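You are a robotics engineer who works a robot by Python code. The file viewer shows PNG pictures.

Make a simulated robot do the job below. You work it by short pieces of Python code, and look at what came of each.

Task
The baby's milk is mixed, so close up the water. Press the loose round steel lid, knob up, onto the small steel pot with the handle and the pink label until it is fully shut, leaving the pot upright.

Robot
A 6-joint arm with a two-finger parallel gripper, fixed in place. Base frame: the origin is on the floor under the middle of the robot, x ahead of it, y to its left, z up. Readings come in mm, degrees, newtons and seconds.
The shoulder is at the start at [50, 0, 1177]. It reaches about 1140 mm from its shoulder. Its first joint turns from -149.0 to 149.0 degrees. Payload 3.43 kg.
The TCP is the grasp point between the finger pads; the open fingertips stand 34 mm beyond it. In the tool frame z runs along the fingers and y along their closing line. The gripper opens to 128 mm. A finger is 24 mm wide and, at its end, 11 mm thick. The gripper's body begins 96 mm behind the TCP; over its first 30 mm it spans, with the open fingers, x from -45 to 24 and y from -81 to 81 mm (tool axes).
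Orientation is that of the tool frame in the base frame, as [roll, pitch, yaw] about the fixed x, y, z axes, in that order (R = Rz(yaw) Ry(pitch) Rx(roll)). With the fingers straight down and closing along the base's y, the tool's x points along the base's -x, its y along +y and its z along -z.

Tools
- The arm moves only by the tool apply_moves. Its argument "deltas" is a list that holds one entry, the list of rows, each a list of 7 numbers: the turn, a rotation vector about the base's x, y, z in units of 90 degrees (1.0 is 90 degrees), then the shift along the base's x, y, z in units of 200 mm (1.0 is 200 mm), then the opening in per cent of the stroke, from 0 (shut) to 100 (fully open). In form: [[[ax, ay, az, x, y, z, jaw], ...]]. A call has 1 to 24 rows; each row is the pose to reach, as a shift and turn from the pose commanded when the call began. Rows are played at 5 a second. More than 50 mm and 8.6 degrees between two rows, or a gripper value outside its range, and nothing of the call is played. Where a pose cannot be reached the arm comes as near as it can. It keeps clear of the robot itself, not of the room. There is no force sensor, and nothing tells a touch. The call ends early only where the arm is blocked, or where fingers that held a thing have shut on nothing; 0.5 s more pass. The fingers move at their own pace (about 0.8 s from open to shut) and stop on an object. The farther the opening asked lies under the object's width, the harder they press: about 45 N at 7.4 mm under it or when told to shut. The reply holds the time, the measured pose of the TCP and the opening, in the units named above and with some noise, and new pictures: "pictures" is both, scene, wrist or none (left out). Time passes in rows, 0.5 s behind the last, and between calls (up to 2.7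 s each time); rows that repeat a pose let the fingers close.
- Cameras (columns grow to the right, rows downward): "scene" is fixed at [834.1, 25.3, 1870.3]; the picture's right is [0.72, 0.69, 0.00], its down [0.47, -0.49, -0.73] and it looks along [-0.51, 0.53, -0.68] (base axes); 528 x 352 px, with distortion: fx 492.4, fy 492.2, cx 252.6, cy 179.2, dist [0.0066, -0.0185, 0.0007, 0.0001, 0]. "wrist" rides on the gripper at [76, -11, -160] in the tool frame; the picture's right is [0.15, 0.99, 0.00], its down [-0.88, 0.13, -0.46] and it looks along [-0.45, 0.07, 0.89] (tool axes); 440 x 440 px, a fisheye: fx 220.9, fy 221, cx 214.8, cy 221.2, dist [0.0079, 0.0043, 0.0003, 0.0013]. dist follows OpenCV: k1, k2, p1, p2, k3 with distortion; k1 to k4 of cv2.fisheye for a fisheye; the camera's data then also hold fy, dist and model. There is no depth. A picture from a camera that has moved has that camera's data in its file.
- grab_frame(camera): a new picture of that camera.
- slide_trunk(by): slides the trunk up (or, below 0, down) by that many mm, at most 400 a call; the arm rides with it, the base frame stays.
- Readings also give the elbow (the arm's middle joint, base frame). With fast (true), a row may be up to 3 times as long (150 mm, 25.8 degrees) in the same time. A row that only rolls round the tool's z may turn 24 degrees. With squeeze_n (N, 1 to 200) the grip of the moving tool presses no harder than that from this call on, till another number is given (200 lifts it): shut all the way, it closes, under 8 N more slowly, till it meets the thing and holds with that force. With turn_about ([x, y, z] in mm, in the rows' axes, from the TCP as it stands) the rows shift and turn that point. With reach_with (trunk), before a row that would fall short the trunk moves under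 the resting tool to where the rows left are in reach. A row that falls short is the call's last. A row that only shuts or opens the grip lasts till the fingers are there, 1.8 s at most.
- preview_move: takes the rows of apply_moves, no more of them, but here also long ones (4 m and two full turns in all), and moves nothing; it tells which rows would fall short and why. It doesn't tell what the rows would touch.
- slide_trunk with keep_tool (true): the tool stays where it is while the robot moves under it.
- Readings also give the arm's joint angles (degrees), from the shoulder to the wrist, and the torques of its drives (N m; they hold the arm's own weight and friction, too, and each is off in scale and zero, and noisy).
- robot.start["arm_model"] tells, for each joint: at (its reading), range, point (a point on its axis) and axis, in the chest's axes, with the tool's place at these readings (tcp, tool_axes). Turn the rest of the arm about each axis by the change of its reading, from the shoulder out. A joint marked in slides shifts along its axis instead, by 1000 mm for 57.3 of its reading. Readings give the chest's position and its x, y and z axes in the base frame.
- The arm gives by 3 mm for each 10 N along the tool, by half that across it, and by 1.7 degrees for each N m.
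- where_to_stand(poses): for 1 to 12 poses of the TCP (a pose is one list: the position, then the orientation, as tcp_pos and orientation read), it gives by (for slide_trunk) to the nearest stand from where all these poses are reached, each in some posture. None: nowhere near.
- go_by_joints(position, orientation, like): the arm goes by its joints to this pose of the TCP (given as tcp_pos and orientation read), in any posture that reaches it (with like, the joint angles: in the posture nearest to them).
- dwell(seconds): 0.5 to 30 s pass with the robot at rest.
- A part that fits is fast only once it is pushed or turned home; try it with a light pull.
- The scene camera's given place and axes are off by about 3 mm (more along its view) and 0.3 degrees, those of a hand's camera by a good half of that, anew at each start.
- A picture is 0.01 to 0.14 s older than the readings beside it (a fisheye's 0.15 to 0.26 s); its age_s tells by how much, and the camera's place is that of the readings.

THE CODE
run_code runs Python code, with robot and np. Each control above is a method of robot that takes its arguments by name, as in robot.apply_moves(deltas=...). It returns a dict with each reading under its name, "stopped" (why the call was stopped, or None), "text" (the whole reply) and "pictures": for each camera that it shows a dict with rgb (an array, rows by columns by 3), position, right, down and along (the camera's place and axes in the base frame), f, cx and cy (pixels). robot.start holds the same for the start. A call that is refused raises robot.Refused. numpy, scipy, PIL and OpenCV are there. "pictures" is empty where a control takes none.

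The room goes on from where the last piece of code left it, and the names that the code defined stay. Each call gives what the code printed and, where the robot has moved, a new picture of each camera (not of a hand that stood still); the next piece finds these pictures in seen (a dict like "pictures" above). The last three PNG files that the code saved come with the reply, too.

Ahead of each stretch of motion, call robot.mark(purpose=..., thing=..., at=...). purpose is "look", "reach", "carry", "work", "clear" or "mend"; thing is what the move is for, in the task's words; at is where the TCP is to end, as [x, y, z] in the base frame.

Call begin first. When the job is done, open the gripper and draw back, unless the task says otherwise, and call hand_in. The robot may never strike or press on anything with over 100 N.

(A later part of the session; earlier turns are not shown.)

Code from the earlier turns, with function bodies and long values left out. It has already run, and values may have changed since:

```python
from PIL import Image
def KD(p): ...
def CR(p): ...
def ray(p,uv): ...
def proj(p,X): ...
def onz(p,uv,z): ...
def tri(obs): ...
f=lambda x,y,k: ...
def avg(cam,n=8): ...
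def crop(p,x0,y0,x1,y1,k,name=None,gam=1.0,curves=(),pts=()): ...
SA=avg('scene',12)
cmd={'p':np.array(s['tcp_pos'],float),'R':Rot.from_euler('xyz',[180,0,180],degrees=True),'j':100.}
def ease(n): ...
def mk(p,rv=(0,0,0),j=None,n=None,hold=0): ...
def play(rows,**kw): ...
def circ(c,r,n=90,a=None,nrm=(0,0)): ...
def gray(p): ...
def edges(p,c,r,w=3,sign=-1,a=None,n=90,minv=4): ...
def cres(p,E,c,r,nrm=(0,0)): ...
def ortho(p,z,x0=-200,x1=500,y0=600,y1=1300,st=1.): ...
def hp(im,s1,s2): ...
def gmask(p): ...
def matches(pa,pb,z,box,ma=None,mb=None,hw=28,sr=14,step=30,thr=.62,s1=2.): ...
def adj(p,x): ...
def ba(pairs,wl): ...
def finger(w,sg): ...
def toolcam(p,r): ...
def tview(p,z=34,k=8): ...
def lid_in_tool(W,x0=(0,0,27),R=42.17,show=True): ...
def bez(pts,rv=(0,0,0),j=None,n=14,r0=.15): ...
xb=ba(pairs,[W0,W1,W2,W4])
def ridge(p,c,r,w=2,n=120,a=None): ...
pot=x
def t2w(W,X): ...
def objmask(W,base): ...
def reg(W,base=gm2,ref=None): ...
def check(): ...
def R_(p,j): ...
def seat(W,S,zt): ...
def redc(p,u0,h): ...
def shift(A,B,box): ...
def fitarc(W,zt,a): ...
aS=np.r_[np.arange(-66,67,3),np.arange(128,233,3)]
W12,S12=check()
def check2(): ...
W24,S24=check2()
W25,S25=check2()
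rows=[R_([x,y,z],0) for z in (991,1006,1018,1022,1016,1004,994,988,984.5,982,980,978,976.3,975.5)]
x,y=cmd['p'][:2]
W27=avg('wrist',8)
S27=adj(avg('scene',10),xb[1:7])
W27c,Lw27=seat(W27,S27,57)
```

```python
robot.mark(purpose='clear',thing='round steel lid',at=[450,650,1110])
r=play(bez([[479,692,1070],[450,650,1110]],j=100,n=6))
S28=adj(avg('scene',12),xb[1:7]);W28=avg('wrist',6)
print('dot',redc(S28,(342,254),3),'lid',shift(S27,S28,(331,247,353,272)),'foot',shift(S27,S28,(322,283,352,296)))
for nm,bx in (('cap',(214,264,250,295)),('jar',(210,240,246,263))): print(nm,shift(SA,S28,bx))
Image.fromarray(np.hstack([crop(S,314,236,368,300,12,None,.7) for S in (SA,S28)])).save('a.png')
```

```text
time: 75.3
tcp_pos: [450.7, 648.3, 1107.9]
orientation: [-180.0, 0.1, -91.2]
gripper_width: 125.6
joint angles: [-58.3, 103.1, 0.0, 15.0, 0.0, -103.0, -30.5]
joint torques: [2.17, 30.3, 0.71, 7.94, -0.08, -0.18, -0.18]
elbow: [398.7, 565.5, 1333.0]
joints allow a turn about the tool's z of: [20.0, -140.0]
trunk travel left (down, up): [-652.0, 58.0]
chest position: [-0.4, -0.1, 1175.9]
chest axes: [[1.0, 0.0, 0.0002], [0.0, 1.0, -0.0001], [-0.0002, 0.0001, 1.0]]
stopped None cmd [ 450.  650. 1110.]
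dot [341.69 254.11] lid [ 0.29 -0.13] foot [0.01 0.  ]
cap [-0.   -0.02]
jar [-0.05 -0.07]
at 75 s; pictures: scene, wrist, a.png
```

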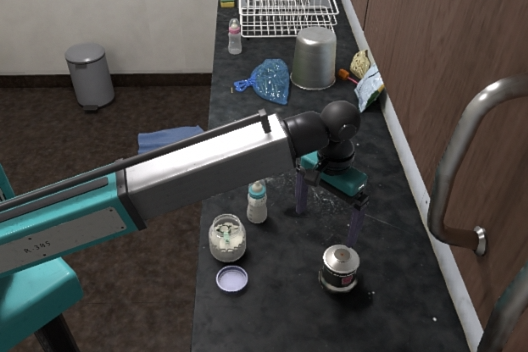

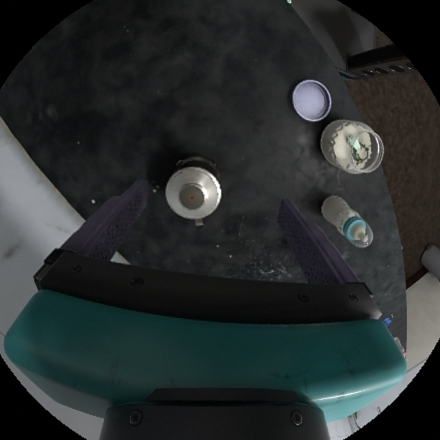

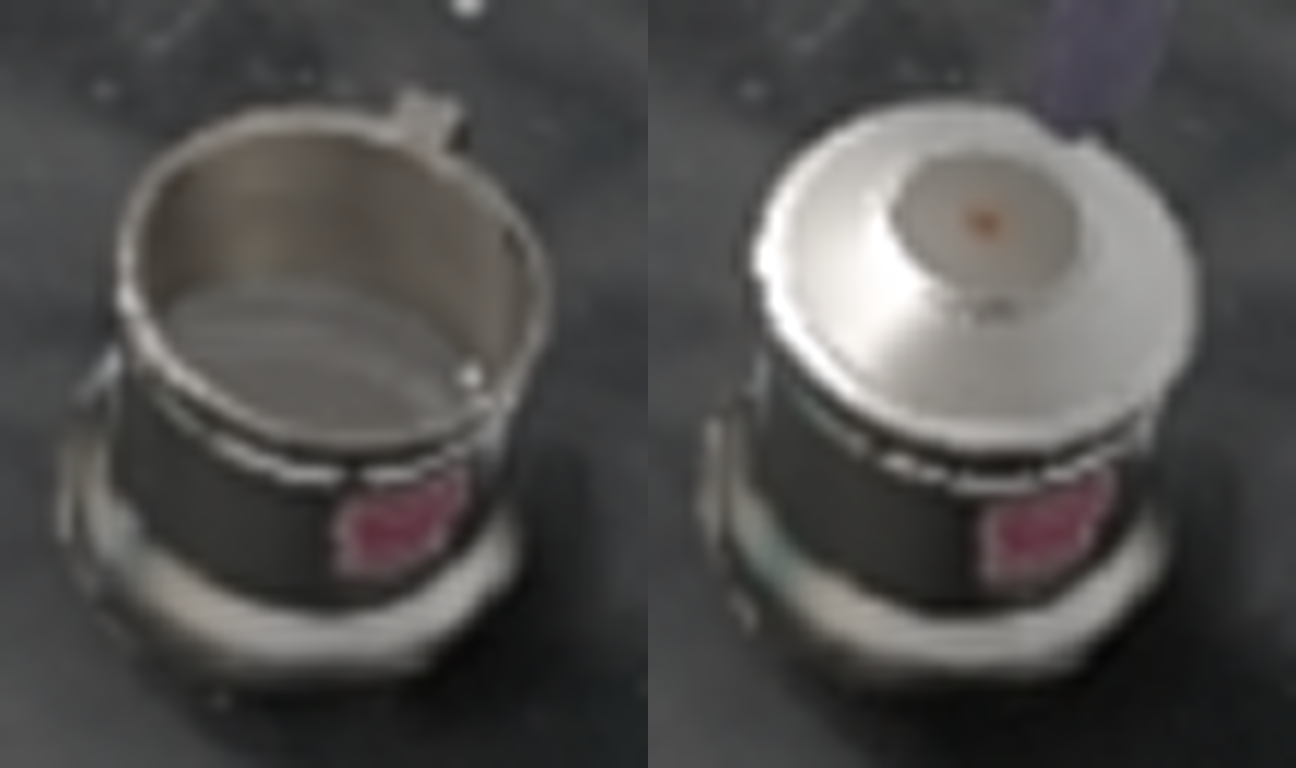

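Request:
hand_in()

```text
Handed in.
```

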